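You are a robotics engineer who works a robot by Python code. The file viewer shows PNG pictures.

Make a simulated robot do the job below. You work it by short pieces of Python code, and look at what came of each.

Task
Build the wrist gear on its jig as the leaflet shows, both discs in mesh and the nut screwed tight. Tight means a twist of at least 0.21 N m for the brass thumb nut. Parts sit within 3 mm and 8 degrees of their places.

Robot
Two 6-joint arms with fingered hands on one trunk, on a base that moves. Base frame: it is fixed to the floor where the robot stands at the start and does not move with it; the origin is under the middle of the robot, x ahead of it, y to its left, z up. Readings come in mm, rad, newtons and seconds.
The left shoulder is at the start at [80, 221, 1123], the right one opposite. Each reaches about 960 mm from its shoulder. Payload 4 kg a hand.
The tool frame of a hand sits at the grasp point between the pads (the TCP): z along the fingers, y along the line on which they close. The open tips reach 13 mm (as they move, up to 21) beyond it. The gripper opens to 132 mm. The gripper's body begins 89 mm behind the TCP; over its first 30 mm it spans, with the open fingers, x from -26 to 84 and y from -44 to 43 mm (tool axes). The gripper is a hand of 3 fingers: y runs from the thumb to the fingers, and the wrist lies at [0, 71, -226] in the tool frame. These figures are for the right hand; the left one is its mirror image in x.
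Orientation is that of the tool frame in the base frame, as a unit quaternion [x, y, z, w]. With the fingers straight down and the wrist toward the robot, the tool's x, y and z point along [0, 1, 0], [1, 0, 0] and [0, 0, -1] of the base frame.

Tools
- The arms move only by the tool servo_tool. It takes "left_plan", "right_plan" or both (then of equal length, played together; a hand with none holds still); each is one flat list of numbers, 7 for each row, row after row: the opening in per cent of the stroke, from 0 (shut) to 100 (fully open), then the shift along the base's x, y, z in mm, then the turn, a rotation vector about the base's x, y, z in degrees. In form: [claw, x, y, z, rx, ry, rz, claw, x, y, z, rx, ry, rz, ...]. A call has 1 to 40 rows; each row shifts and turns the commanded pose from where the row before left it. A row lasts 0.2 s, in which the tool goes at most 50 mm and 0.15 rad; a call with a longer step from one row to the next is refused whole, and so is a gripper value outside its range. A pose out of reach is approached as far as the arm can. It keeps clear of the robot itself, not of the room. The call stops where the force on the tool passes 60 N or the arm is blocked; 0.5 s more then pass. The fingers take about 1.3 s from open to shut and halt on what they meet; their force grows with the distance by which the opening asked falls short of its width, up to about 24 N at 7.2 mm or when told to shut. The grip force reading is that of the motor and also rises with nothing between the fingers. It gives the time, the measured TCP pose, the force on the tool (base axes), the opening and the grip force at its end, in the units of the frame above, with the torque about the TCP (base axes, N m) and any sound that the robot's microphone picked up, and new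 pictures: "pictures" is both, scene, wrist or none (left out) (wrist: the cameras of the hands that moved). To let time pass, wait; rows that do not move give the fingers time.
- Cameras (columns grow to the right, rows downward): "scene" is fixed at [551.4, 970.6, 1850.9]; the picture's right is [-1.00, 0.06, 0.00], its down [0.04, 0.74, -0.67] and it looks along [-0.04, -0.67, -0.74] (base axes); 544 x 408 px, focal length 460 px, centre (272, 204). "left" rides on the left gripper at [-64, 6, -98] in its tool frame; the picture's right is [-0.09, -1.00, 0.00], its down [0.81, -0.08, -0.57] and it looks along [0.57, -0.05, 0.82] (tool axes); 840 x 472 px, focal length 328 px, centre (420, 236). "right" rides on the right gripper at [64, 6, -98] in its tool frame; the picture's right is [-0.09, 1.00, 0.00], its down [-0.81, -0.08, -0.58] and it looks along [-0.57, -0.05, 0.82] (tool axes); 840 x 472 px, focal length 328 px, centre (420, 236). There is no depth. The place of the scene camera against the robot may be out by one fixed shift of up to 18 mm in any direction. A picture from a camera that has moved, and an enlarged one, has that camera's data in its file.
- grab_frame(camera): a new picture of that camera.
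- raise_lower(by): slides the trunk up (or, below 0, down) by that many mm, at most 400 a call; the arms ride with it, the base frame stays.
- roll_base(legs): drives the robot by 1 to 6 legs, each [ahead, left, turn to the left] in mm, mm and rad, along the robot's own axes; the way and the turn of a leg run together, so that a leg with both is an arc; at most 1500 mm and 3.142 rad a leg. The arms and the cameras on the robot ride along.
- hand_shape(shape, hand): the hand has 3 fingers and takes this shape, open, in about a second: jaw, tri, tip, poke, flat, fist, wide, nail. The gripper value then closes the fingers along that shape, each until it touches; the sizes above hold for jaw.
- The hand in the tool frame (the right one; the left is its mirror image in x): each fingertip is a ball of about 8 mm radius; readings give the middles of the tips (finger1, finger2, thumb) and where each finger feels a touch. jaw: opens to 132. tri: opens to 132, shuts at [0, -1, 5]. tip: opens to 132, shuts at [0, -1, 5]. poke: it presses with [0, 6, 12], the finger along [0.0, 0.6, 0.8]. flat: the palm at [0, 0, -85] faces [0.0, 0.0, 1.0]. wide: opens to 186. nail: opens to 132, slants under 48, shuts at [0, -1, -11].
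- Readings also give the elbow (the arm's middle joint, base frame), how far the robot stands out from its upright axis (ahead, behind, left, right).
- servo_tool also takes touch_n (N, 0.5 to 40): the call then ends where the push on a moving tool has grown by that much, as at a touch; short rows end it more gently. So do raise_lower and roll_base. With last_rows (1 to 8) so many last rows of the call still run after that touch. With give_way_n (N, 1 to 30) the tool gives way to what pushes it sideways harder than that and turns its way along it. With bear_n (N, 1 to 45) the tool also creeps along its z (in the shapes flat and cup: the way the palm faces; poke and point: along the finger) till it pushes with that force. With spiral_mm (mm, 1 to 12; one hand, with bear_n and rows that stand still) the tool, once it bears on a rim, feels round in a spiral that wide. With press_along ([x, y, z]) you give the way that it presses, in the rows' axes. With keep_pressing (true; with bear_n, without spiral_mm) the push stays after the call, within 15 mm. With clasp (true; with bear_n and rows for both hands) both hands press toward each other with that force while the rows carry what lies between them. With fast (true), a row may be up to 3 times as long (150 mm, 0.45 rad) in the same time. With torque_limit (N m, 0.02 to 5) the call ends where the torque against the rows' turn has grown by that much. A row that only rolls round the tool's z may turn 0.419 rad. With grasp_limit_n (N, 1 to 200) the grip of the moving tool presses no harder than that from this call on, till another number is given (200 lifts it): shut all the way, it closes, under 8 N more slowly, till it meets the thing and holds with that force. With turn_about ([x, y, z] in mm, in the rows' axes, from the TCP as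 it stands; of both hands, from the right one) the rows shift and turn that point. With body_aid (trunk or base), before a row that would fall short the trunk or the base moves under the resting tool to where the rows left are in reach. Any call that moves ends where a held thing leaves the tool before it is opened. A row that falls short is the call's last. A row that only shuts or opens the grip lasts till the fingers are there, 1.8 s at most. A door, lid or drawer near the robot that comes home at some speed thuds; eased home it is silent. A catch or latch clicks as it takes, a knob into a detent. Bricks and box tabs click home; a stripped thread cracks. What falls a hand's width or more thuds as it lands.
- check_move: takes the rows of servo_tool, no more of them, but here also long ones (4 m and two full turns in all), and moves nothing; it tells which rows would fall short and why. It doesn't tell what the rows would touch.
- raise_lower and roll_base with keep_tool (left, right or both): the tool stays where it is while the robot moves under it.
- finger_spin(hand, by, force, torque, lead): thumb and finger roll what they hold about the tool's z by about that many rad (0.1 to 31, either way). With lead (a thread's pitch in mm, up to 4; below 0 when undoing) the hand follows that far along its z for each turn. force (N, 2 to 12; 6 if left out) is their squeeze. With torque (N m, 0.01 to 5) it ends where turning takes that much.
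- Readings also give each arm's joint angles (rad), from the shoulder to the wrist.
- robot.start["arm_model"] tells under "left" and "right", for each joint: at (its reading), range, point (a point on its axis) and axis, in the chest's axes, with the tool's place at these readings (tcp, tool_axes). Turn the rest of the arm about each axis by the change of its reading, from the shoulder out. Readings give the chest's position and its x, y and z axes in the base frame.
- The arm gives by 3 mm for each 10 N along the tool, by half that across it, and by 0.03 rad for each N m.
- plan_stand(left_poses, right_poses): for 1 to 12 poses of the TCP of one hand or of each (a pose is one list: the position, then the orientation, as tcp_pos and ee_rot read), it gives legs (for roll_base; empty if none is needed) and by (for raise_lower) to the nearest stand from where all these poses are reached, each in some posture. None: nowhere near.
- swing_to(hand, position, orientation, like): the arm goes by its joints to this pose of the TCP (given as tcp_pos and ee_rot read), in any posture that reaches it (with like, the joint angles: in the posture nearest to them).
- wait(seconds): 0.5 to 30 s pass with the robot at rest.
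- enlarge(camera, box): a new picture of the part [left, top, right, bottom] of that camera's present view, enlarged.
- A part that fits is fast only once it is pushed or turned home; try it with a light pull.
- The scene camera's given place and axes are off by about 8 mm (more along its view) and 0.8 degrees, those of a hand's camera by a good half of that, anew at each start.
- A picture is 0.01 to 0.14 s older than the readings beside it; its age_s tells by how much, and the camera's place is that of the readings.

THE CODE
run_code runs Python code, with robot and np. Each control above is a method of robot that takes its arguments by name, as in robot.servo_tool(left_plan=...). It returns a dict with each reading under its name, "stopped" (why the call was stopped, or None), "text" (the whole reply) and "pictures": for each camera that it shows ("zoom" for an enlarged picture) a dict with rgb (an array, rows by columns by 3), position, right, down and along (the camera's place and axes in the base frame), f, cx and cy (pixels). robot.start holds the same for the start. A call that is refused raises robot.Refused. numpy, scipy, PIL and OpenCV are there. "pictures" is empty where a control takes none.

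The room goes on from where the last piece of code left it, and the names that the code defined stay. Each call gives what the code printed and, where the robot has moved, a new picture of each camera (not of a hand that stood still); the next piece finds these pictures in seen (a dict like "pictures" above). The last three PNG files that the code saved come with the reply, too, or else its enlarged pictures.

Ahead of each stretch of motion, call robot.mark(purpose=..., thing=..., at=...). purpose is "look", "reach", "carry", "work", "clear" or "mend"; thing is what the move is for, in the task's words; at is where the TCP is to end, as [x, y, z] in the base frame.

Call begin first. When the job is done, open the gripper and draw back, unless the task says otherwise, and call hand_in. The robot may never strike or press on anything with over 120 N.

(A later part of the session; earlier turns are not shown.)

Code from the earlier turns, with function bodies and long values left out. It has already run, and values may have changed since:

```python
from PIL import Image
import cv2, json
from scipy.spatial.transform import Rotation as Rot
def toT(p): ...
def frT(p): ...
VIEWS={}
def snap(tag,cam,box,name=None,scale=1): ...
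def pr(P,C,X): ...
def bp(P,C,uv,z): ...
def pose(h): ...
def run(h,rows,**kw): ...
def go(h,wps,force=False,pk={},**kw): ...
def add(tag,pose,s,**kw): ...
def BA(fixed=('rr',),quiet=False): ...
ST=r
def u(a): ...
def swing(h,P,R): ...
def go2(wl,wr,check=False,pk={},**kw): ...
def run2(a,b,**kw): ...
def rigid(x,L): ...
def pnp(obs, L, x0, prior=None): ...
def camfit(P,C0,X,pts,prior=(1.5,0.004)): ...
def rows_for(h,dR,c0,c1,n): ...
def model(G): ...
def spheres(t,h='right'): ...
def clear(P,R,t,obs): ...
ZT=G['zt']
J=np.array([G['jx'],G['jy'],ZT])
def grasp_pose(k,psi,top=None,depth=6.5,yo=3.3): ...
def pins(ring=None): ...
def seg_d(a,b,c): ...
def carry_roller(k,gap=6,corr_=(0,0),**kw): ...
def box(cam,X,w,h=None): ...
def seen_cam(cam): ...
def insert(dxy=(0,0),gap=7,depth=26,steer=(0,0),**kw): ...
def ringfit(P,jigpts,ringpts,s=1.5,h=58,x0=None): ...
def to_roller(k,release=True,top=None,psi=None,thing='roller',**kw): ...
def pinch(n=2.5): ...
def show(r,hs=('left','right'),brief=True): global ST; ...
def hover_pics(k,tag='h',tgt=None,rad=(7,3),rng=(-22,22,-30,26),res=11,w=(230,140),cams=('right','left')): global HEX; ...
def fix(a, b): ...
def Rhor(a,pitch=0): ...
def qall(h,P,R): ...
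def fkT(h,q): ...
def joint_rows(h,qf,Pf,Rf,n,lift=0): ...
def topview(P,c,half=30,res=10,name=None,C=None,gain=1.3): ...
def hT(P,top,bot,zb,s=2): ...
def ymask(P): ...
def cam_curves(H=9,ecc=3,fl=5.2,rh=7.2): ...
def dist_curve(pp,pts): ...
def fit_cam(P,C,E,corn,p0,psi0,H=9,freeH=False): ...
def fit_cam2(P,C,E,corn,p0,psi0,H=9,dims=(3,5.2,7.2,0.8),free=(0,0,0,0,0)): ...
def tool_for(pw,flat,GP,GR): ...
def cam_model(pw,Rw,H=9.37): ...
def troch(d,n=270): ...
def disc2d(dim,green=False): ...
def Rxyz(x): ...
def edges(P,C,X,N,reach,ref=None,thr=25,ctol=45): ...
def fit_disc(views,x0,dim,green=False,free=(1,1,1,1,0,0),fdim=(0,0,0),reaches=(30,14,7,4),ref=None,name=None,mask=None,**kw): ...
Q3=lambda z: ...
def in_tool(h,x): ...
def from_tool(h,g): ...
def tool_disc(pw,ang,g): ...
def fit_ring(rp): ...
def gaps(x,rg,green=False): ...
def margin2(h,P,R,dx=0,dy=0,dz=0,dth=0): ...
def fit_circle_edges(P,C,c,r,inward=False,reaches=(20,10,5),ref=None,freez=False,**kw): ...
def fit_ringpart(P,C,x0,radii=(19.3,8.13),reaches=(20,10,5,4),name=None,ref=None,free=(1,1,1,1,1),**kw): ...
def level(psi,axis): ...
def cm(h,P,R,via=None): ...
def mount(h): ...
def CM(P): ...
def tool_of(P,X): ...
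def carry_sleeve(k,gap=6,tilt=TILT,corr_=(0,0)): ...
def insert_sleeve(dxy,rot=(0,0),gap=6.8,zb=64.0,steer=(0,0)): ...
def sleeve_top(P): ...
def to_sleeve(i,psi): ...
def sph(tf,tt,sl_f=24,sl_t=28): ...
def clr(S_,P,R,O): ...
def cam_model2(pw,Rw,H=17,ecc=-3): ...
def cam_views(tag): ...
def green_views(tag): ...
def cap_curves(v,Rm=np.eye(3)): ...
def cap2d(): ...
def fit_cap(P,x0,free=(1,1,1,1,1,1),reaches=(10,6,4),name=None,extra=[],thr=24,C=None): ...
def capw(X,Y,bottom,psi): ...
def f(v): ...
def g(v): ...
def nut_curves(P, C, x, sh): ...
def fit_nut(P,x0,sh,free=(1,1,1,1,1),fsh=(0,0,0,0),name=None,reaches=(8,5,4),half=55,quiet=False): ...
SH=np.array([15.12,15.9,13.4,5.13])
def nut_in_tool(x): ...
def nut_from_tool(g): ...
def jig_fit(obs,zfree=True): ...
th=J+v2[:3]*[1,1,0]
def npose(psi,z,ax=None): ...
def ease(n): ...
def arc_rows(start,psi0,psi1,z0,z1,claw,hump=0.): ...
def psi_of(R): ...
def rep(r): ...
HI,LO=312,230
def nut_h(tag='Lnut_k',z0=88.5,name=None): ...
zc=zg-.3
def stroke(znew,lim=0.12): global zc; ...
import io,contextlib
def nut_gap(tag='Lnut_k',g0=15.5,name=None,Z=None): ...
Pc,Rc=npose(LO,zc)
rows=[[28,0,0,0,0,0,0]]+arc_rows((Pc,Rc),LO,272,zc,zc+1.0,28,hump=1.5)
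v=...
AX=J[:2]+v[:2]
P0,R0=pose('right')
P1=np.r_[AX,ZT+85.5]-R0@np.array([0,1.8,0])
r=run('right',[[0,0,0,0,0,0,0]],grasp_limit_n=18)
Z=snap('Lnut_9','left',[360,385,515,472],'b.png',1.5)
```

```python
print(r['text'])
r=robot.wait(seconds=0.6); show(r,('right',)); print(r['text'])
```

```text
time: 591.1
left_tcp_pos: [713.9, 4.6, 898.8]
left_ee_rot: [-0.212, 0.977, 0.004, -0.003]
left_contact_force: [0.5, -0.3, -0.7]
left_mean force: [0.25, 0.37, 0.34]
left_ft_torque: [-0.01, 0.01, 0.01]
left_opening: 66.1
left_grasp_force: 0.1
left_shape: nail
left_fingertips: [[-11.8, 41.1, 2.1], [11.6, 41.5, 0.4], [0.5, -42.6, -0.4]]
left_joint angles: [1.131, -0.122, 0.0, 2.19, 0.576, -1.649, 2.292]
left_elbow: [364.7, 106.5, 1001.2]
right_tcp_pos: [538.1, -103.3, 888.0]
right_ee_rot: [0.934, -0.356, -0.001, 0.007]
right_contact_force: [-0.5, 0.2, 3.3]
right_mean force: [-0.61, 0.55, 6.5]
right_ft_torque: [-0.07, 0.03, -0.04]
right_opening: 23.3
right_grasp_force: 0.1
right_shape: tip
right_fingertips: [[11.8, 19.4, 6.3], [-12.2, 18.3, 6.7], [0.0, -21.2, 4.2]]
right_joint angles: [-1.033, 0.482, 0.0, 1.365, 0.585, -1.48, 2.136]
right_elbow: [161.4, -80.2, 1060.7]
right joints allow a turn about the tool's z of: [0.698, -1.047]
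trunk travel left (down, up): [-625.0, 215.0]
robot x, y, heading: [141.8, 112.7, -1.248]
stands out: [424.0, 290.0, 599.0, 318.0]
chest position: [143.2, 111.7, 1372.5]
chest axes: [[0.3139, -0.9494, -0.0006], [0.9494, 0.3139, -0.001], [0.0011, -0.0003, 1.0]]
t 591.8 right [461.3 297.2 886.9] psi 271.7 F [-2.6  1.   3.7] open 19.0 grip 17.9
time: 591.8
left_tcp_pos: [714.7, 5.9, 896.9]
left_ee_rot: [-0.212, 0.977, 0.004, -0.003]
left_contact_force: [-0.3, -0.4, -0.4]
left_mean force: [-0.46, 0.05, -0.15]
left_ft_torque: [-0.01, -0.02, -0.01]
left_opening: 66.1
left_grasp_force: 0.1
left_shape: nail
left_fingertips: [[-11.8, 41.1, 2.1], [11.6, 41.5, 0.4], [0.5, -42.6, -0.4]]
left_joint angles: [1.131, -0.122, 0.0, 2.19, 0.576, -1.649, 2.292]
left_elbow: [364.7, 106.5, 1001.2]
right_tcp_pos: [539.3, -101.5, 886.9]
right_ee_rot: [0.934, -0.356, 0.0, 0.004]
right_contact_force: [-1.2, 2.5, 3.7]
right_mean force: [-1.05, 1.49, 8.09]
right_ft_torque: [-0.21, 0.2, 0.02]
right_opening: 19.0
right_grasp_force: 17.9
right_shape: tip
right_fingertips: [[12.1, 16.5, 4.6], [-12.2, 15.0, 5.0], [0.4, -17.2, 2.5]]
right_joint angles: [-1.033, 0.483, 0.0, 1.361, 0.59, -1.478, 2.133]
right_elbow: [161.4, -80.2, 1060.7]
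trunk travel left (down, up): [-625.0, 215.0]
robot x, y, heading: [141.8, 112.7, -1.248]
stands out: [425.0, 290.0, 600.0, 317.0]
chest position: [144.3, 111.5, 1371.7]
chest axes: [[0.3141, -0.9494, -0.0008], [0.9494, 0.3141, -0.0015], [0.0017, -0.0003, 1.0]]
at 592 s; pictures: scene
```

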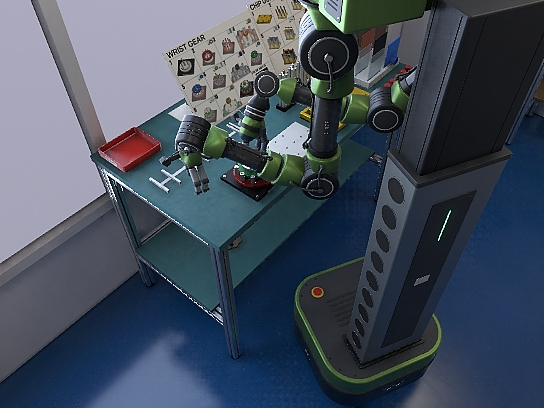

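```python
Z=snap('Rnut_10','right',[300,130,600,299],'a.png',1.5)
Z=snap('Lnut_10','left',[360,385,515,472],'b.png',1.5)
```

```text
at 595 s; pictures: a.png, b.png
```

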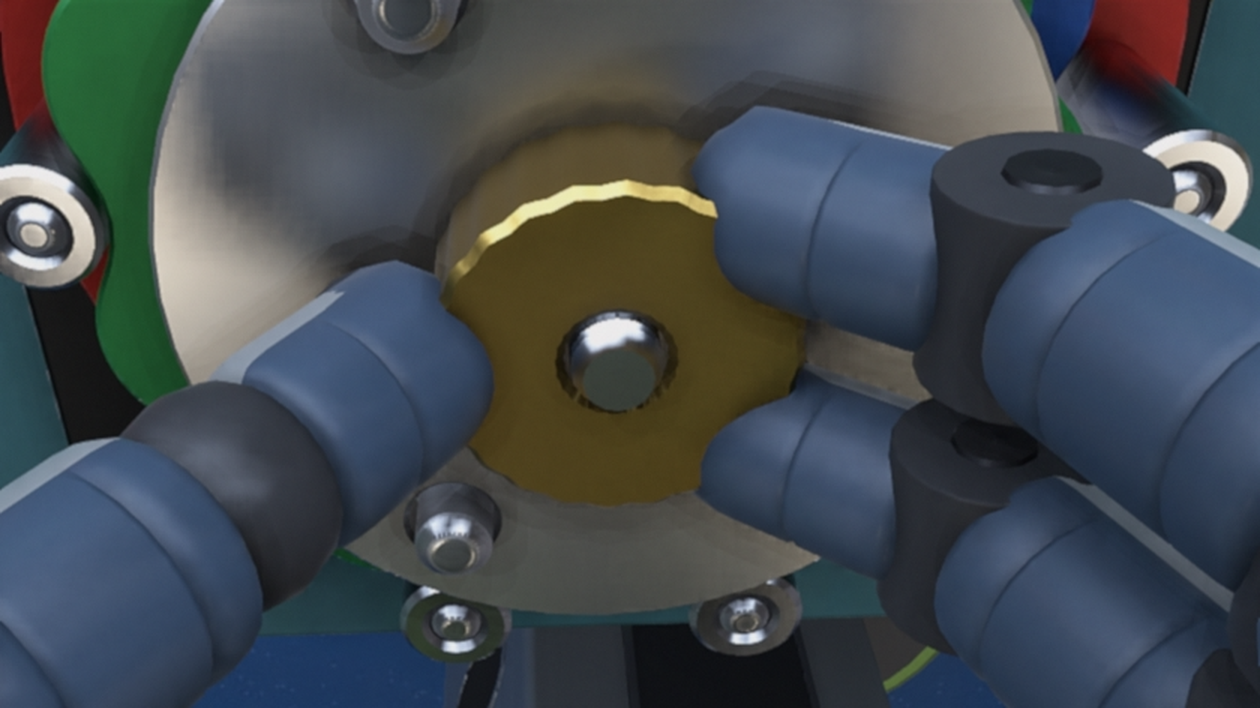

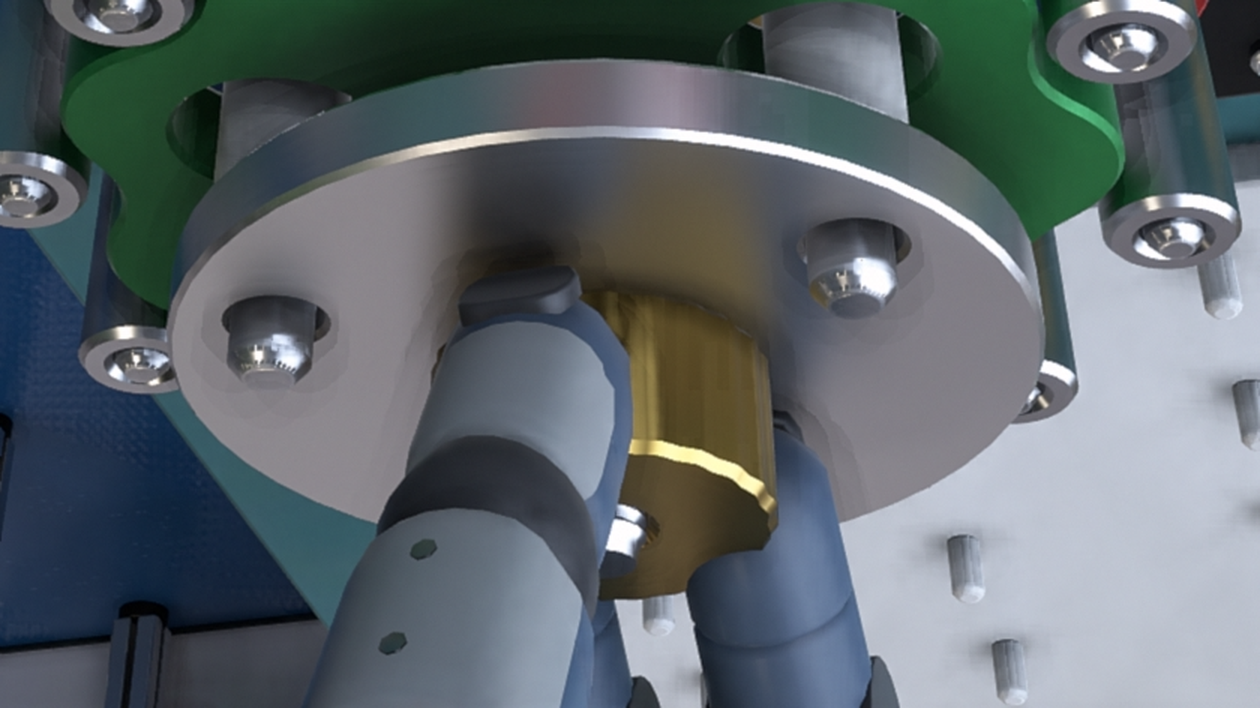

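```python
Z=VIEWS['Rnut_10']; S=bp(Z,CM(Z),np.array([618,381])/1.5,ZT+88.8)[0]
P0,R0=pose('right'); print(S,R0.T@(S-P0))
def twist_rows(deg,step,S):
    P,R=pose('right'); rows=[]; Rz=Rot.from_euler('z',-step,degrees=True).as_matrix(); c=np.r_[S[:2],P[2]]
    for i in range(int(round(deg/step))):
        P1=c+Rz@(P-c); rows.append([0,*frT(P1-P-[0,0,1.25*step/360]),0,0,-step]); P=P1
    return rows
rows=twist_rows(36,1.5,S)
t=robot.check_move(right_plan=np.ravel(rows).tolist())['text'].split('\n')[0]; print(t); assert t.startswith('every')
robot.mark(purpose='work',thing='brass thumb nut',at=frT(P0).tolist())
r=run('right',rows,torque_limit=0.28); rep(r); print(r['text'])
Z=snap('Rnut_11','right',[300,130,600,299],'a.png',1.5)
Z=snap('Lnut_11','left',[360,385,515,472],'b.png',1.5)
```

```text
[462.19 294.33 888.17] [ 0.79  2.91 -1.25]
every row is in reach
t 603.6 right [462.6 298.7 886.4] psi 235.8 F [-4.5  2.7  7.8] open 19.1 grip 18.0 tips [[11.4, 16.6, 5.5], [-11.6, 16.7, 6.6], [0.5, -15.5, 2.9]] touch [[10.3, 15.2, 5.7], [-10.1, 15.3, 6.2], [-0.7, -12.7, 1.4]]
   tq [0.19, -0.71, -0.04] stopped None []
time: 603.6
left_tcp_pos: [714.3, 6.2, 897.4]
left_ee_rot: [-0.212, 0.977, 0.004, -0.003]
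left_contact_force: [-0.5, 0.3, -0.4]
left_ft_torque: [0.0, -0.03, -0.02]
left_opening: 66.1
left_grasp_force: 0.0
left_shape: nail
left_fingertips: [[-11.8, 41.1, 2.1], [11.6, 41.5, 0.4], [0.5, -42.6, -0.4]]
left_joint angles: [1.131, -0.122, 0.0, 2.19, 0.576, -1.649, 2.292]
left_elbow: [364.7, 106.5, 1001.2]
right_tcp_pos: [541.2, -101.3, 886.4]
right_ee_rot: [0.779, -0.627, 0.001, 0.003]
right_contact_force: [-1.4, 5.0, 7.8]
right_ft_torque: [0.19, -0.71, -0.04]
right_opening: 19.1
right_grasp_force: 18.0
right_shape: tip
right_fingertips: [[11.4, 16.6, 5.5], [-11.6, 16.7, 6.6], [0.5, -15.5, 2.9]]
right_touch: [[10.3, 15.2, 5.7], [-10.1, 15.3, 6.2], [-0.7, -12.7, 1.4]]
right_joint angles: [-1.091, 0.408, 0.0, 1.477, 0.248, -1.232, 2.763]
right_elbow: [138.7, -64.0, 1043.1]
right joints allow a turn about the tool's z of: [0.175, -1.745]
trunk travel left (down, up): [-625.0, 215.0]
robot x, y, heading: [141.8, 112.7, -1.248]
stands out: [417.0, 290.0, 600.0, 316.0]
chest position: [143.2, 112.4, 1371.7]
chest axes: [[0.314, -0.9494, -0.0003], [0.9494, 0.314, -0.0013], [0.0013, 0.0002, 1.0]]
at 604 s; pictures: scene, right, a.png, b.png
```

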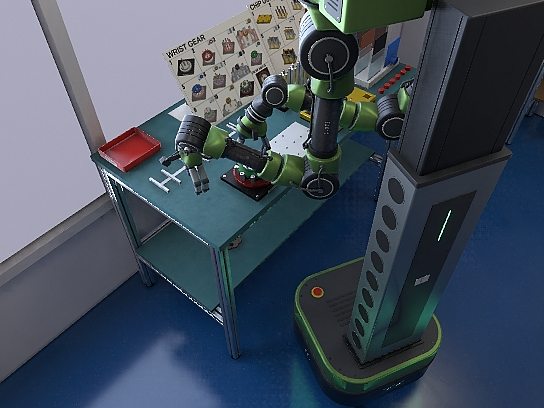

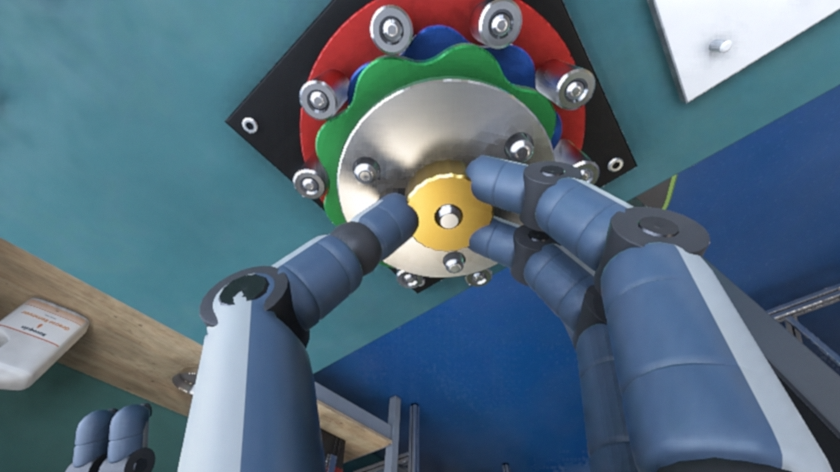

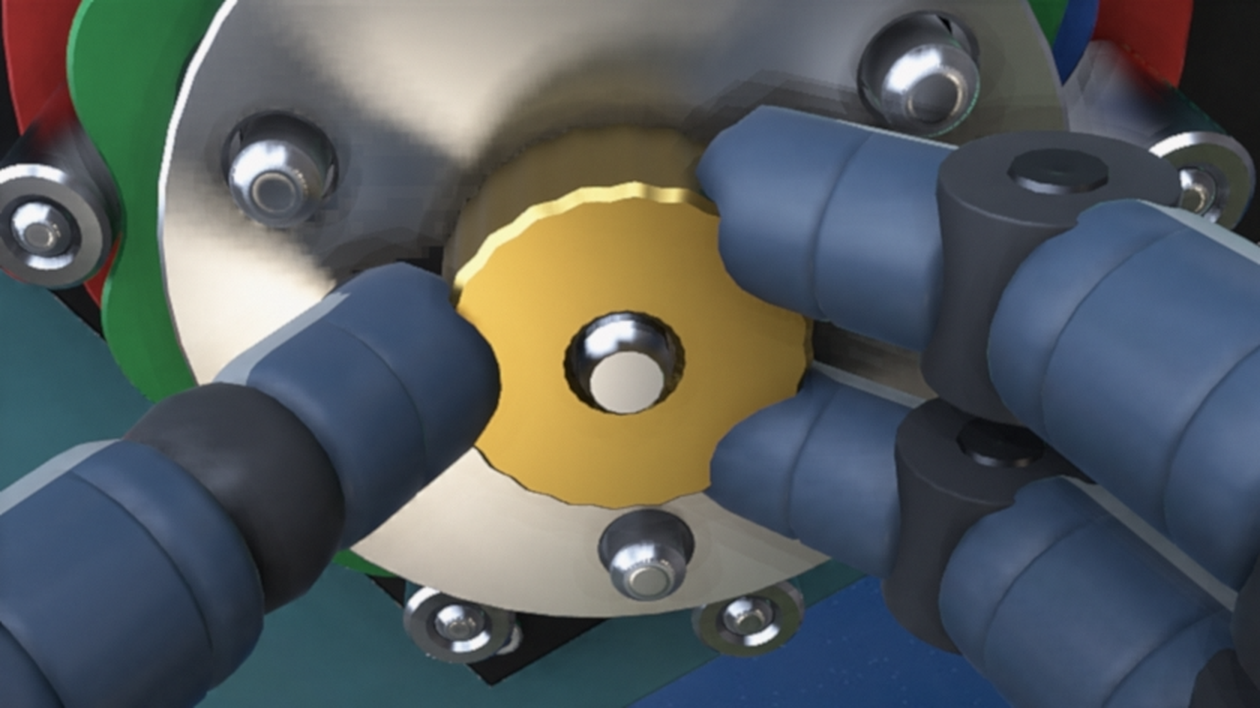

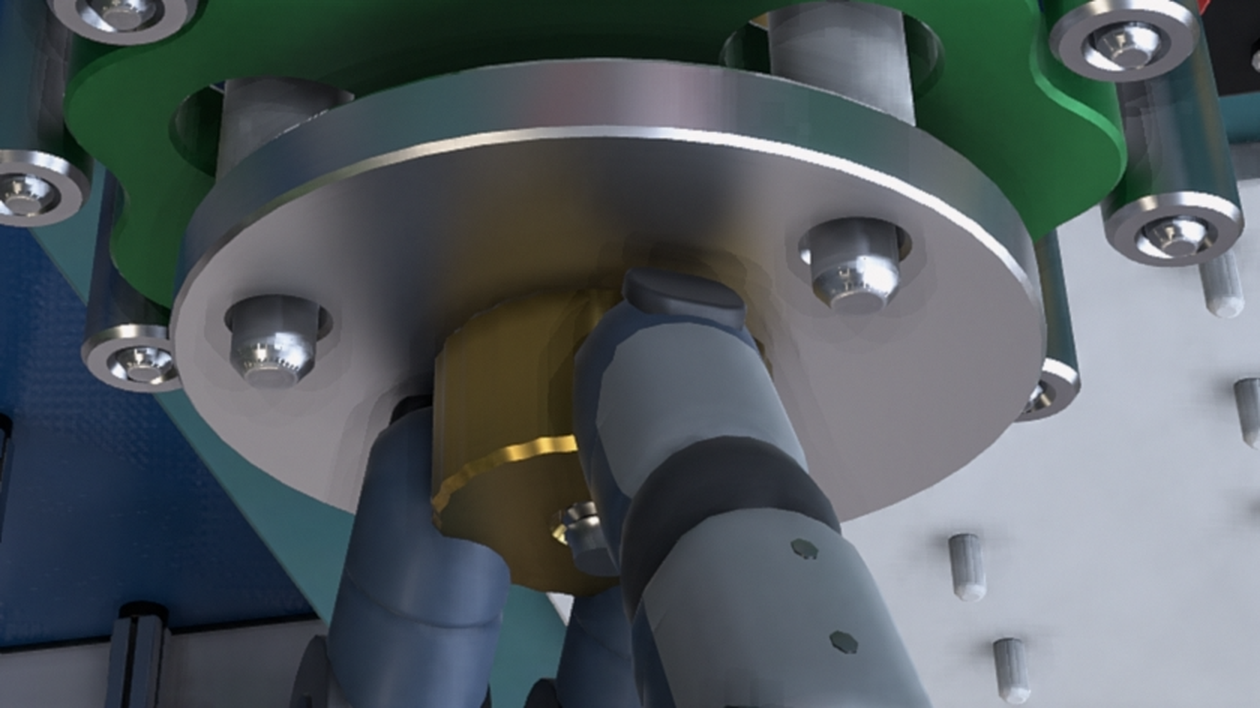

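```python
def knurl(tag,ztop,stud=None,ax=None,N=None,plot=False):
    Z=VIEWS[tag]; C=CM(Z)
    c=bp(Z,C,np.array(stud)/1.5,ZT+88.8)[0][:2] if ax is None else np.array(ax)
    cp=toT(Z['position']); a0=np.degrees(np.arctan2(cp[1]-c[1],cp[0]-c[0]))
    t=np.arange(0,360,.5); rr=np.arange(12,19,.05)
    X=np.stack([c[0]+rr[:,None]*np.cos(np.radians(t)),c[1]+rr[:,None]*np.sin(np.radians(t)),np.full((len(rr),len(t)),ZT+ztop)],-1)
    uv=pr(Z,C,X.reshape(-1,3)).reshape(len(rr),len(t),2)-.5
    im=cv2.remap(Z['rgb'],uv[...,0].astype(np.float32),uv[...,1].astype(np.float32),cv2.INTER_CUBIC)
    return im,a0
L=[]
for tag,zt,stud,ax in [('Rnut_h',14,None,(595.97,249.97)),('Rnut_6',86.2,(604,352),None),('Rnut_7',86.2,(602,347),None),('Rnut_8',86.2,(607,388),None),('Rnut_10',86.2,(618,381),None),('Rnut_11',86.2,(627,382),None)]:
    im,a0=knurl(tag,zt,stud,ax); im=cv2.resize(im,(1440,140)); im=np.ascontiguousarray(im); cv2.putText(im,tag,(5,15),0,.5,(255,255,255),1)
    for d in range(0,360,15): cv2.line(im,(d*4,0),(d*4,12),(255,0,0),1)
    L.append(im)
Image.fromarray(np.vstack(L)).save('a.png')
```

```text
at 604 s; pictures: a.png
```

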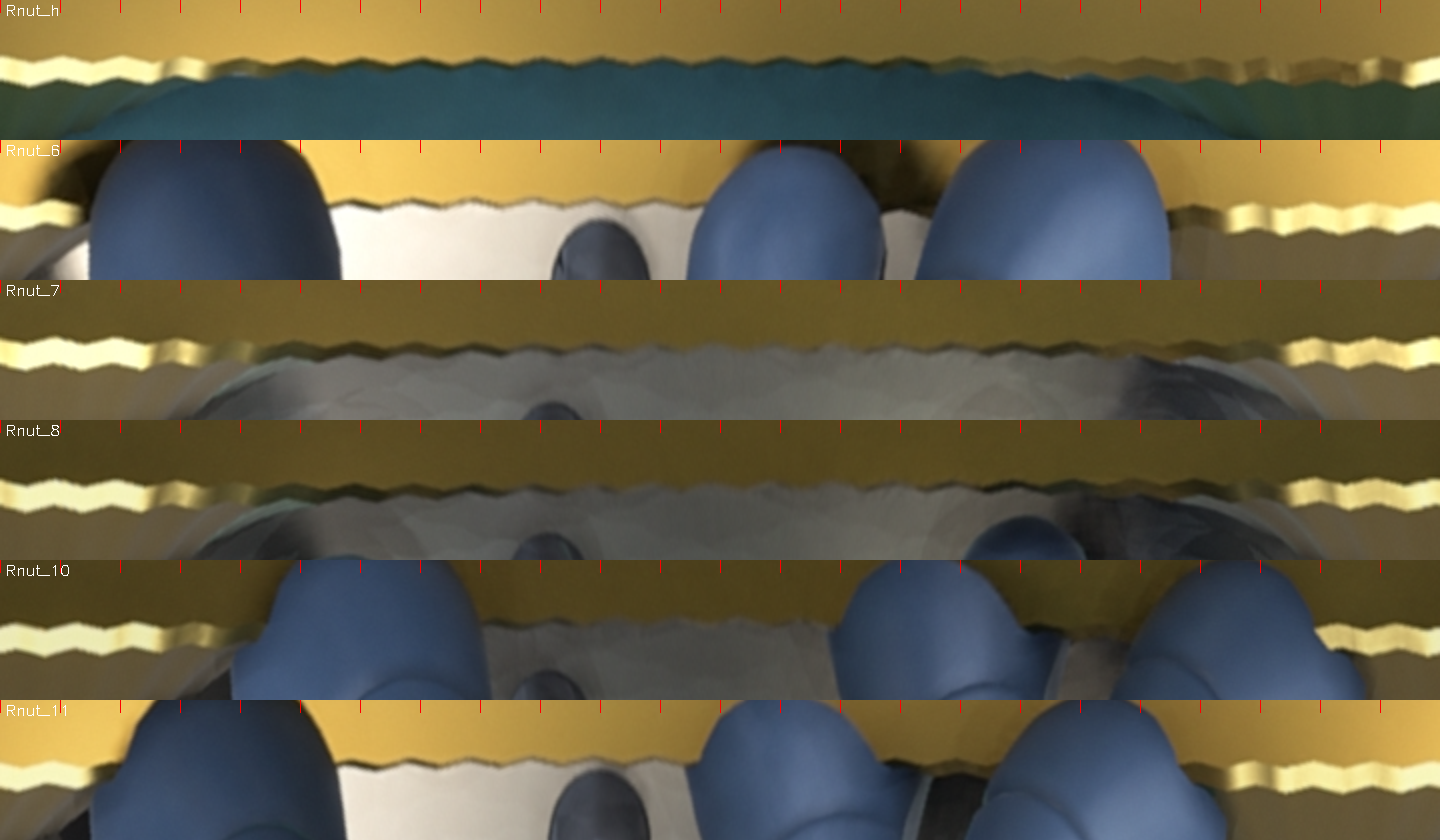

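```python
def nut_gap2(Z,g0,side=None,name=None):
    with contextlib.redirect_stdout(io.StringIO()):
        c=fit_cap(Z,[462.96,294.93,ZT+71.63,149.6,0,0],free=(1,1,0,0,0,0))
    C=CM(Z); out=[]
    # camera shift from the fixed pins/rollers is small; use the cap's near edge as reference
    cp=toT(Z['position']); a0=np.degrees(np.arctan2(cp[1]-c[1],cp[0]-c[0]))
    t=a0+np.arange(-60,60.1,1.); hs=np.arange(g0-2.5,g0+2.5,.02); ax=th[:2]+(c[:2]-[462.96,294.93])
    X=np.stack([np.broadcast_to(ax[0]+15.55*np.cos(np.radians(t)),(len(hs),len(t))),np.broadcast_to(ax[1]+15.55*np.sin(np.radians(t)),(len(hs),len(t))),np.broadcast_to(c[2]+hs[:,None]-.35,(len(hs),len(t)))],-1)
    uv=pr(Z,C,X.reshape(-1,3)).reshape(len(hs),len(t),2)-.5
    im=cv2.remap(Z['rgb'],uv[...,0].astype(np.float32),uv[...,1].astype(np.float32),cv2.INTER_CUBIC).astype(float)
    y=(im[...,0]+im[...,1])/2; ok=(y.max(0)>150)&((im[...,0]-im[...,2])[y.argmax(0),np.arange(len(t))]>25)
    w=np.clip(y-(y.max(0)+y.min(0))/2,0,None); h=(w*hs[:,None]).sum(0)/w.sum(0)
    return np.round(np.mean(h[ok]),2),ok.sum(),np.round(t[ok].mean()-a0),c[:2].round(2)
for k,g in [('Lnut_3',17.6),('Lnut_4',16.3),('Lnut_5',16),('Lnut_6',14),('Lnut_7',14),('Lnut_8',14),('Lnut_9',14),('Lnut_10',14),('Lnut_11',14)]:
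    print(k,nut_gap2(VIEWS[k],g))
Z=snap('Lnut_z','left',[400,410,470,450],'a.png',1.5)
```

```text
Lnut_3 (np.float64(17.55), np.int64(23), np.float64(20.0), array([463.  , 294.96]))
Lnut_4 (np.float64(16.16), np.int64(19), np.float64(20.0), array([462.99, 295.06]))
Lnut_5 (np.float64(15.91), np.int64(21), np.float64(19.0), array([462.93, 294.8 ]))
Lnut_6 (np.float64(13.89), np.int64(26), np.float64(18.0), array([463.32, 295.81]))
Lnut_7 (np.float64(14.05), np.int64(52), np.float64(-34.0), array([462.98, 295.17]))
Lnut_8 (np.float64(14.06), np.int64(53), np.float64(-34.0), array([463.07, 295.2 ]))
Lnut_9 (np.float64(14.27), np.int64(55), np.float64(-33.0), array([462.11, 293.22]))
Lnut_10 (np.float64(14.01), np.int64(51), np.float64(-35.0), array([462.77, 297.88]))
Lnut_11 (np.float64(13.91), np.int64(19), np.float64(21.0), array([462.11, 296.99]))
at 607 s; pictures: a.png
```

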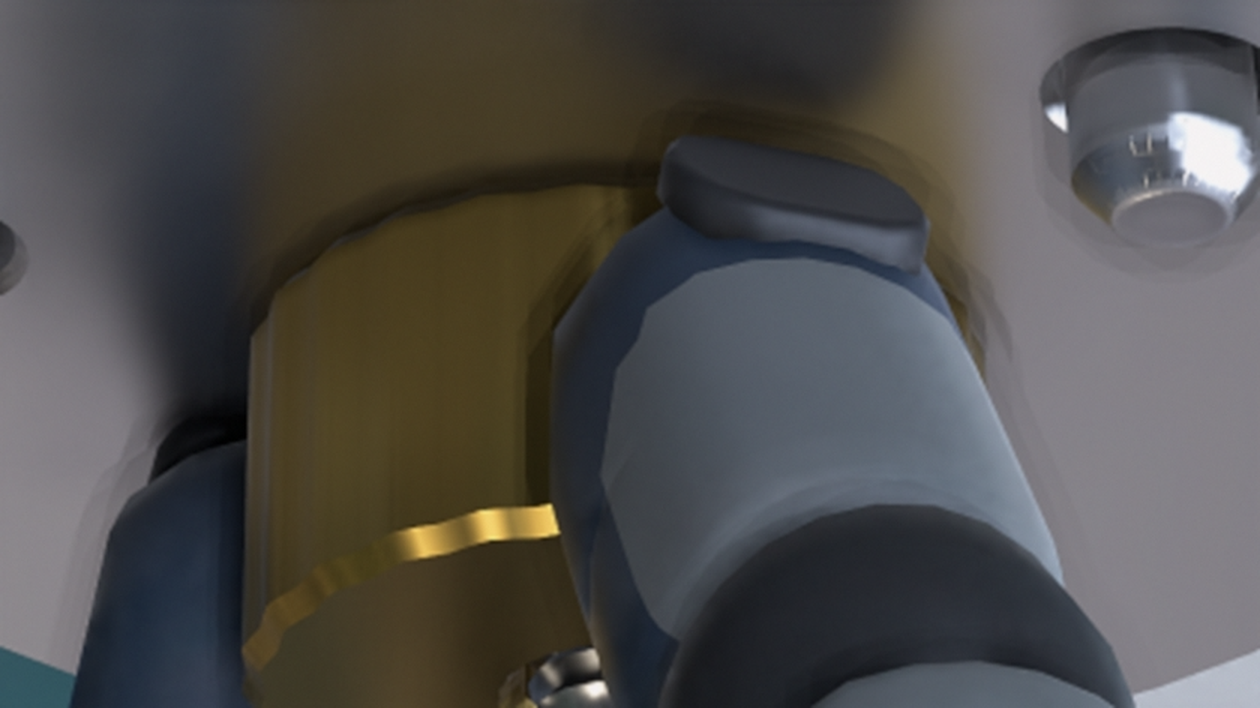

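```python
for i in range(6):
    r=robot.wait(seconds=0.5)
    print(r['time'],r['right_ft_torque'],r['right_contact_force'],r['right_mean force'],r['right_opening'],r['right_grasp_force'],r['right_tcp_pos'],r.get('right_touch'))
print([k for k in r]); ST.update({k:v for k,v in r.items() if k!='pictures'})
```

```text
610.7 [0.21, -0.74, -0.05] [-1.8, 4.0, 8.3] [-1.09, 3.91, 7.25] 19.1 18.0 [541.2, -101.3, 886.4] [[10.0, 14.7, 6.1], [-9.8, 15.7, 6.7], [0.3, -13.5, 1.6]]
611.3 [-0.05, 0.3, -0.03] [-3.0, 3.4, 3.5] [-1.53, 4.57, 6.66] 19.1 17.8 [541.2, -101.3, 886.4] None
611.8 [-0.06, 0.33, 0.0] [-3.0, 4.3, 4.3] [-1.55, 4.43, 7.27] 19.1 17.8 [541.2, -101.3, 886.4] None
612.3 [0.2, -0.73, -0.09] [-1.3, 5.2, 8.2] [-1.34, 4.48, 6.99] 19.1 18.2 [541.2, -101.3, 886.4] [[9.6, 14.9, 6.4], [-9.4, 14.2, 6.1], [-0.3, -13.1, 1.4]]
612.8 [0.22, -0.72, -0.07] [-1.2, 5.4, 8.7] [-1.69, 4.16, 7.11] 19.1 17.8 [541.2, -101.3, 886.4] [[10.5, 14.7, 6.3], [-10.1, 14.9, 5.7], [0.0, -13.2, 2.7]]
613.3 [0.21, -0.67, -0.06] [-1.2, 4.7, 8.5] [-1.68, 4.0, 6.96] 19.1 17.8 [541.2, -101.3, 886.4] [[9.8, 14.8, 6.6], [-10.2, 15.5, 5.4], [-0.2, -13.0, 1.9]]
['stopped', 'text', 'time', 'left_tcp_pos', 'left_ee_rot', 'left_contact_force', 'left_mean force', 'left_ft_torque', 'left_opening', 'left_grasp_force', 'left_shape', 'left_fingertips', 'left_joint angles', 'left_elbow', 'right_tcp_pos', 'right_ee_rot', 'right_contact_force', 'right_mean force', 'right_ft_torque', 'right_opening', 'right_grasp_force', 'right_shape', 'right_fingertips', 'right_touch', 'right_joint angles', 'right_elbow', 'trunk travel left (down, up)', 'robot x, y, heading', 'stands out', 'chest position', 'chest axes', 'pictures']
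at 613 s; pictures: scene
```

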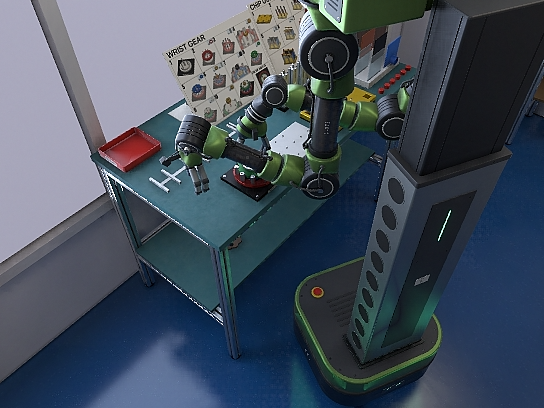

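```python
def sample(n=3):
    for i in range(n):
        r=robot.wait(seconds=0.5)
        print(r['time'],'tq',r['right_ft_torque'],'F',r['right_contact_force'],r['right_mean force'],r['right_opening'],r['right_grasp_force'],r['right_tcp_pos'],r.get('right_touch'))
    ST.update({k:v for k,v in r.items() if k!='pictures'}); return r
r=run('right',[[0,-0.15,0.45,1.1,0,0,0]]*2); rep(r)
r=sample(2)
Z=snap('Rnut_12','right',[300,130,600,299],'a.png',1.5)
Z=snap('Lnut_12','left',[360,385,515,472],'b.png',1.5)
```

```text
t 616.8 right [462.3 298.5 886.6] psi 235.5 F [-1.8  2.5  3. ] open 19.1 grip 17.5
   tq [0.09, -0.44, -0.03] stopped None []
617.3 tq [0.26, -0.94, -0.05] F [1.0, 3.7, 2.3] [1.15, 3.95, 2.93] 19.1 17.9 [540.7, -101.3, 886.6] [[9.8, 14.6, 5.8], [-9.9, 13.8, 6.2], [0.6, -12.6, 2.3]]
617.8 tq [0.24, -0.9, -0.06] F [1.9, 3.5, 2.9] [0.74, 3.41, 2.73] 19.1 17.8 [540.7, -101.3, 886.6] [[10.3, 14.9, 6.1], [-10.1, 13.8, 6.1], [0.4, -13.2, 2.4]]
at 618 s; pictures: scene, a.png, b.png
```

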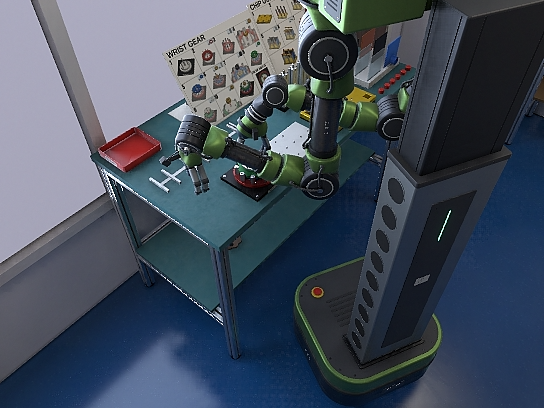

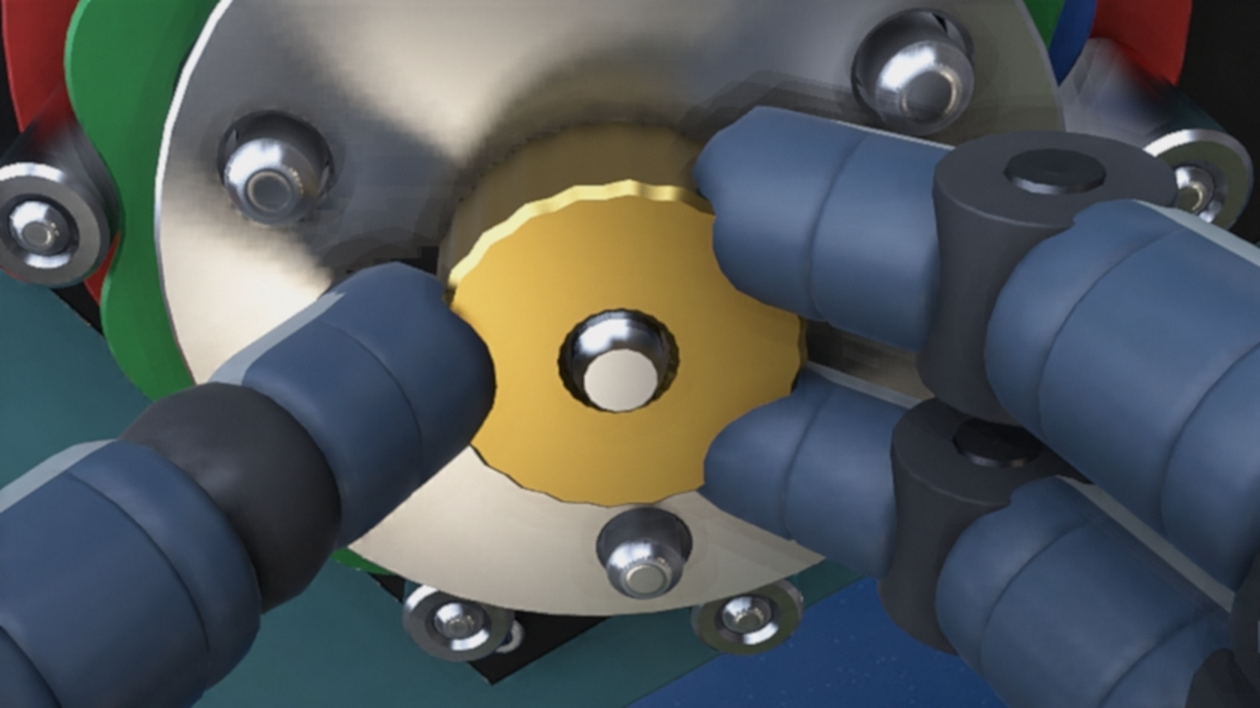

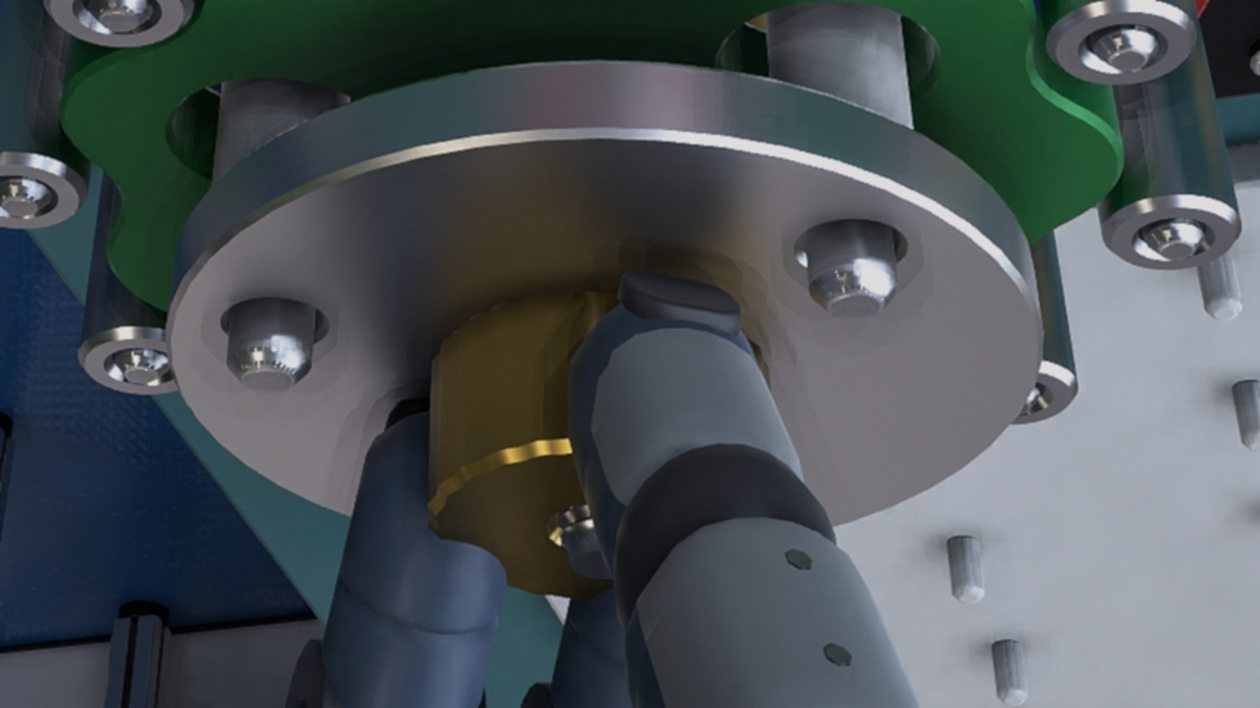

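```python
P0,R0=pose('right'); AX=np.array([462.5,294.0]); G0=np.array([0,2.2,0])
robot.mark(purpose='work',thing='brass thumb nut',at=frT(npose(274,89)[0]).tolist())
up=[[22,0,0,0,0,0,0],[24,0,0,3,0,0,0],[27,0,0,3,0,0,0]]
rows=up+arc_rows((P0+[0,0,6],R0),psi_of(R0),274,P0[2]-ZT+6,P0[2]-ZT+6,27)
r=run('right',rows); rep(r)
Z=snap('Rnut_13','right',[300,130,600,299],'a.png',1.5)
Z=snap('Lnut_13','left',[360,385,515,472],'b.png',1.5)
print(nut_gap2(Z,14))
```

```text
t 622.3 right [465.8 295.4 891.7] psi 274.2 F [-0.4  0.6 -0.4] open 34.2 grip 0.0
   tq [0.0, 0.02, 0.01] stopped None []
(np.float64(13.9), np.int64(52), np.float64(-34.0), array([462.23, 296.95]))
at 622 s; pictures: scene, right, a.png, b.png
```

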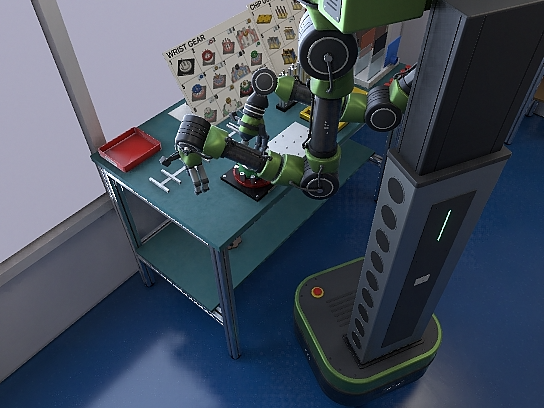

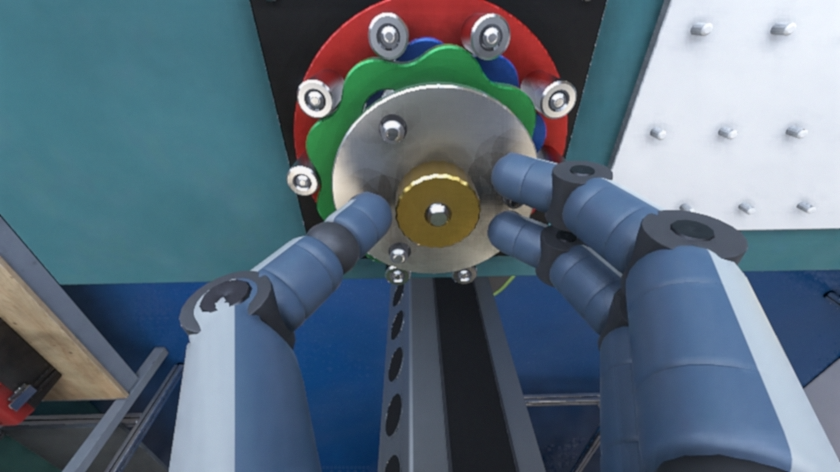

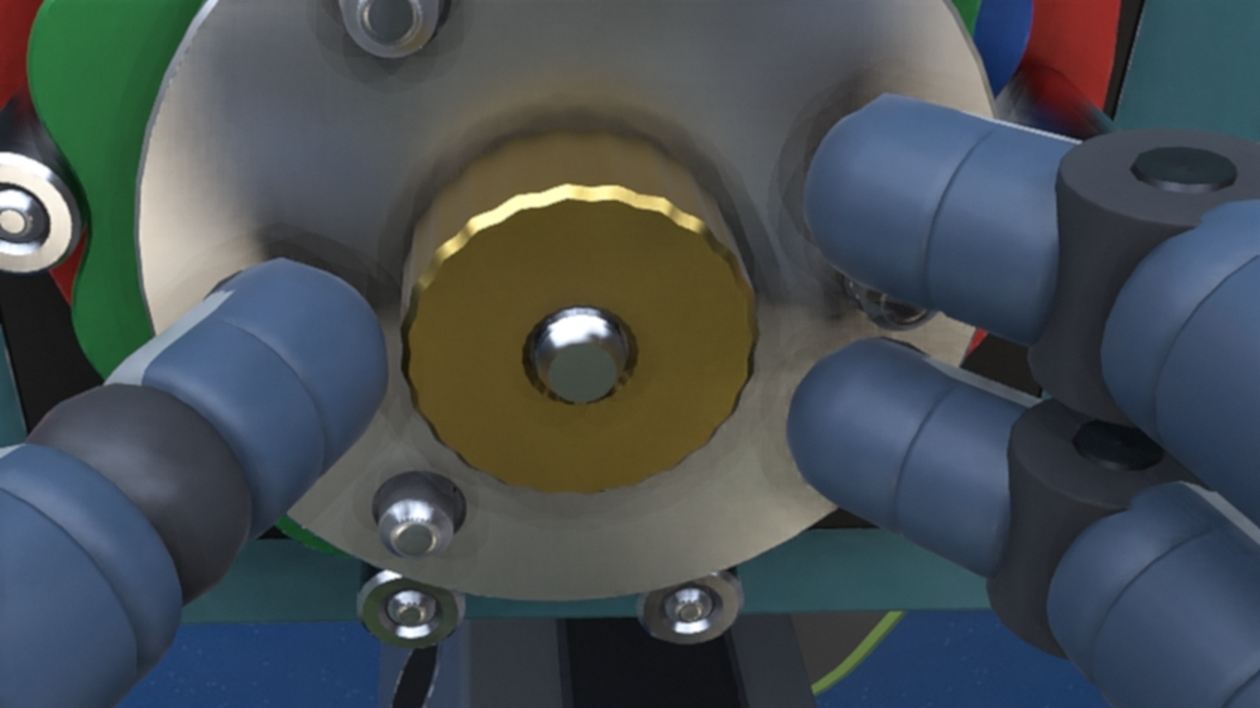

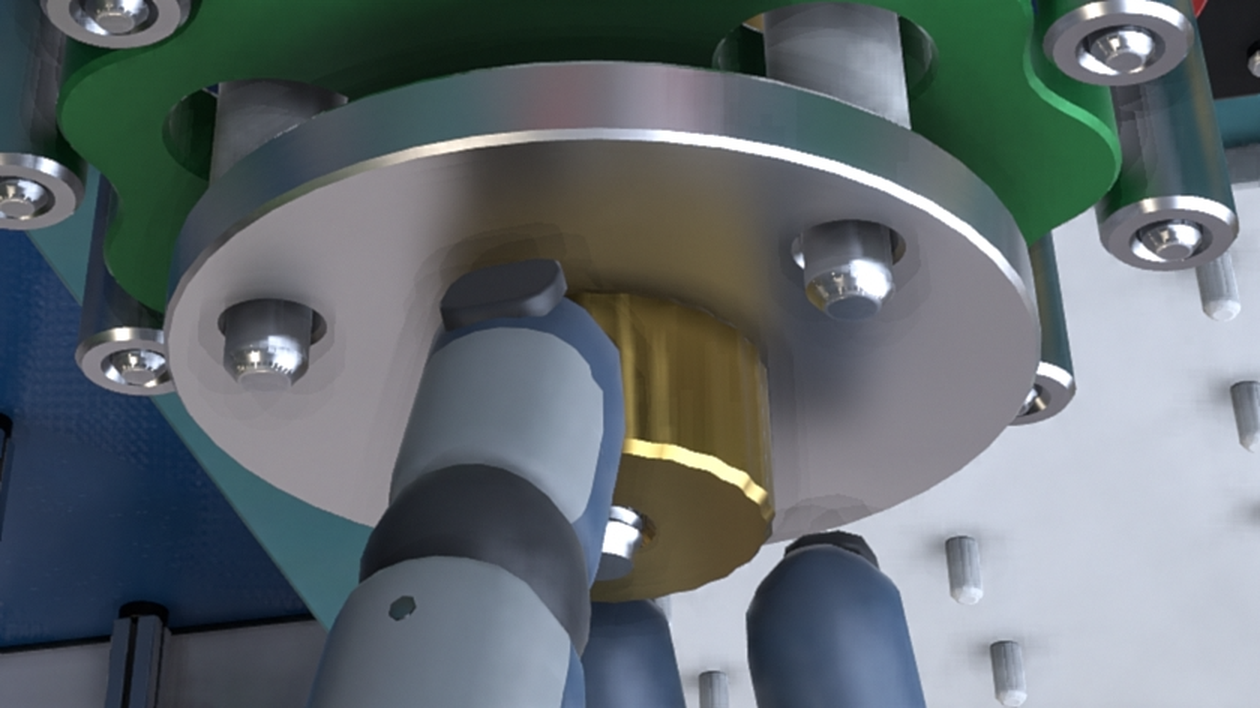

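```python
def shift(A,B,bx):
    x0,y0,x1,y1=[int(b/1.5) for b in bx]
    a=cv2.cvtColor(VIEWS[A]['rgb'],cv2.COLOR_RGB2GRAY).astype(np.float32); b=cv2.cvtColor(VIEWS[B]['rgb'],cv2.COLOR_RGB2GRAY).astype(np.float32)
    a=cv2.GaussianBlur(a,(0,0),1); b=cv2.GaussianBlur(b,(0,0),1)
    W=np.array([[1,0,x0],[0,1,y0]],np.float32)
    cc,W=cv2.findTransformECC(a[y0:y1,x0:x1],b,W,cv2.MOTION_TRANSLATION,(3,200,1e-6),None,1)
    return np.round((W[:,2]-[x0,y0])*1.5,2),round(cc,3)
for A,B in [('Lnut_7','Lnut_8'),('Lnut_7','Lnut_13'),('Lnut_8','Lnut_13'),('Lnut_6','Lnut_7')]:
    print(A,B)
    for n,bx in [('rollerR',(1095,195,1240,275)),('rollerL',(75,325,165,400)),('rollerTR',(1045,5,1190,90)),('pinL',(228,350,305,392)),('capedge',(450,55,800,150)),('nutedge',(640,432,760,500)),('nutfar',(640,560,740,600))]:
        try: print('  ',n,*shift(A,B,bx))
        except Exception as e: print('  ',n,'fail')
L=[]
for tag,zt,stud,ax in [('Rnut_7',86.2,(602,347),None),('Rnut_9',86.2,(600,373),None),('Rnut_10',86.2,(618,381),None),('Rnut_11',86.2,(627,382),None),('Rnut_12',86.2,(621,380),None),('Rnut_13',86.2,(582,374),None)]:
    im,a0=knurl(tag,zt,stud,ax); im=cv2.resize(im,(1440,140)); im=np.ascontiguousarray(im); cv2.putText(im,tag,(5,15),0,.5,(255,255,255),1)
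    for d in range(0,360,15): cv2.line(im,(d*4,0),(d*4,12),(255,0,0),1)
    L.append(im)
Image.fromarray(np.vstack(L)).save('a.png')
```

```text
Lnut_7 Lnut_8
   rollerR [ 1.13 -0.7 ] 0.998
   rollerL [ 1.1  -0.56] 0.991
   rollerTR [ 1.23 -0.7 ] 0.998
   pinL [ 1.35 -0.59] 0.998
   capedge [ 0.43 -0.99] 0.996
   nutedge [ 1.37 -0.65] 0.999
   nutfar [-24.84   8.09] 0.925
Lnut_7 Lnut_13
   rollerR [-0.34  0.17] 0.998
   rollerL [-0.49  0.17] 0.994
   rollerTR [-0.45  0.16] 0.998
   pinL [-0.44  0.23] 0.997
   capedge [-2.89  0.05] 0.995
   nutedge [ 0.03 -0.57] 0.998
   nutfar [-0.89 -0.63] 0.99
Lnut_8 Lnut_13
   rollerR [-1.48  0.86] 0.997
   rollerL [-1.53  0.67] 0.993
   rollerTR [-1.69  0.85] 0.998
   pinL [-1.75  0.84] 0.996
   capedge [-3.16  1.04] 0.996
   nutedge [-1.37  0.08] 0.998
   nutfar [ 4.06 -0.6 ] 0.333
Lnut_6 Lnut_7
   rollerR [0.25 2.61] 0.97
   rollerL [0.31 2.2 ] 0.961
   rollerTR [-0.13  3.  ] 0.996
   pinL [0.3  2.65] 0.992
   capedge [0.16 3.28] 0.99
   nutedge fail
   nutfar fail
at 622 s; pictures: a.png
```

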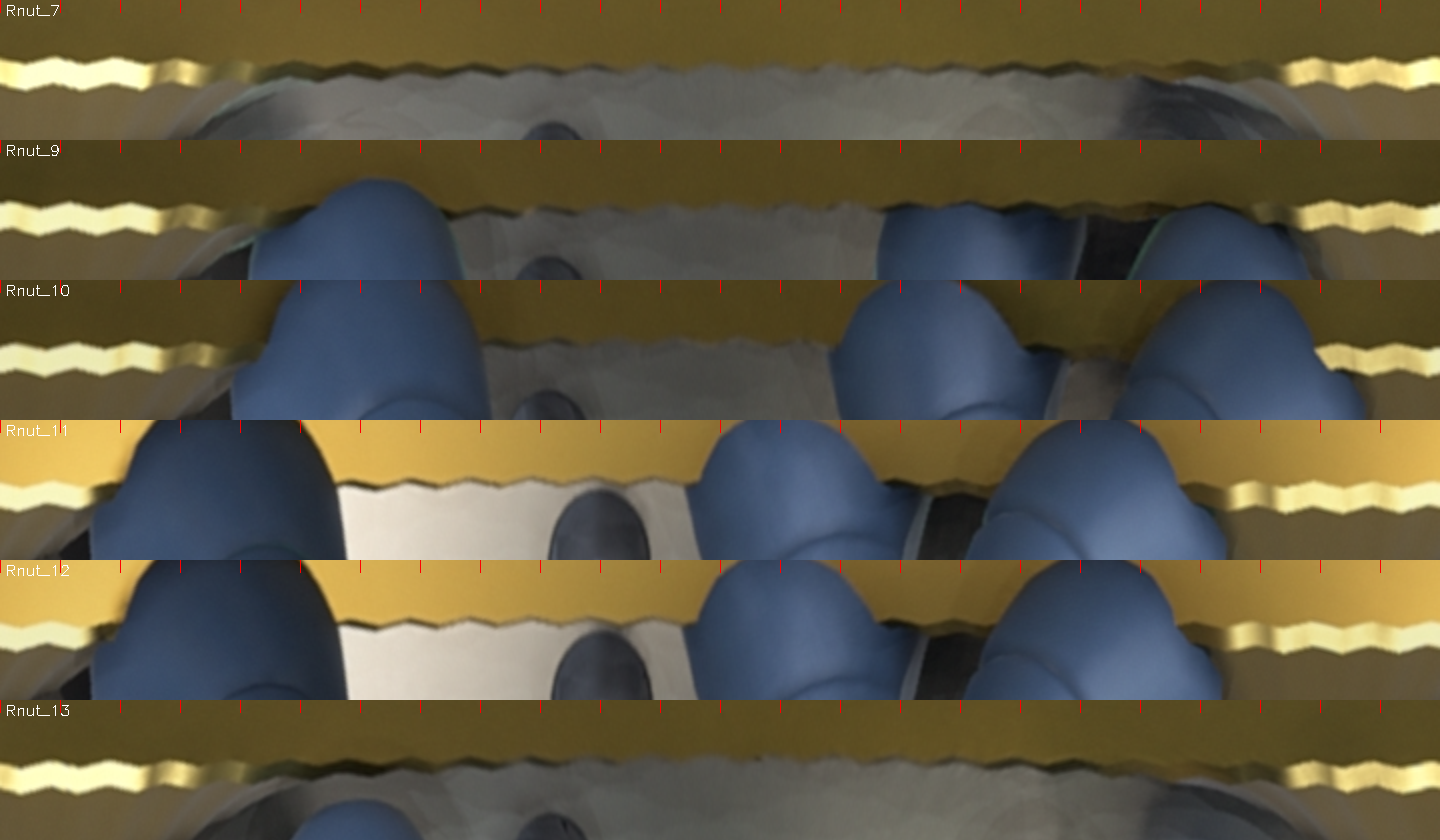

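```python
Z=VIEWS['Rnut_13']; S=bp(Z,CM(Z),np.array([582,374])/1.5,ZT+88.8)[0]
P0,R0=pose('right'); print(S,R0.T@(S-P0))
P1=np.r_[S[:2],ZT+88.6]-R0@np.array([0,2.2,0]); print(P1-P0)
r=go('right',[(np.r_[P1[:2],P0[2]-1],None,27,2),(P1,None,27,1.5)],touch_n=2); rep(r)
Z=snap('Rnut_14','right',[300,130,600,299],'a.png',1.5)
Z=snap('Lnut_14','left',[360,385,515,472],'b.png',1.5)
```

```text
[464.51 295.17 888.17] [-1.31  0.02  3.53]
[-1.45  1.98 -3.79]
t 623.9 right [462.4 297.1 888.5] psi 274.3 F [ 1.  -0.2 -0.8] open 34.2 grip 0.1
   tq [0.02, -0.02, 0.0] stopped None []
at 624 s; pictures: scene, right, a.png, b.png
```

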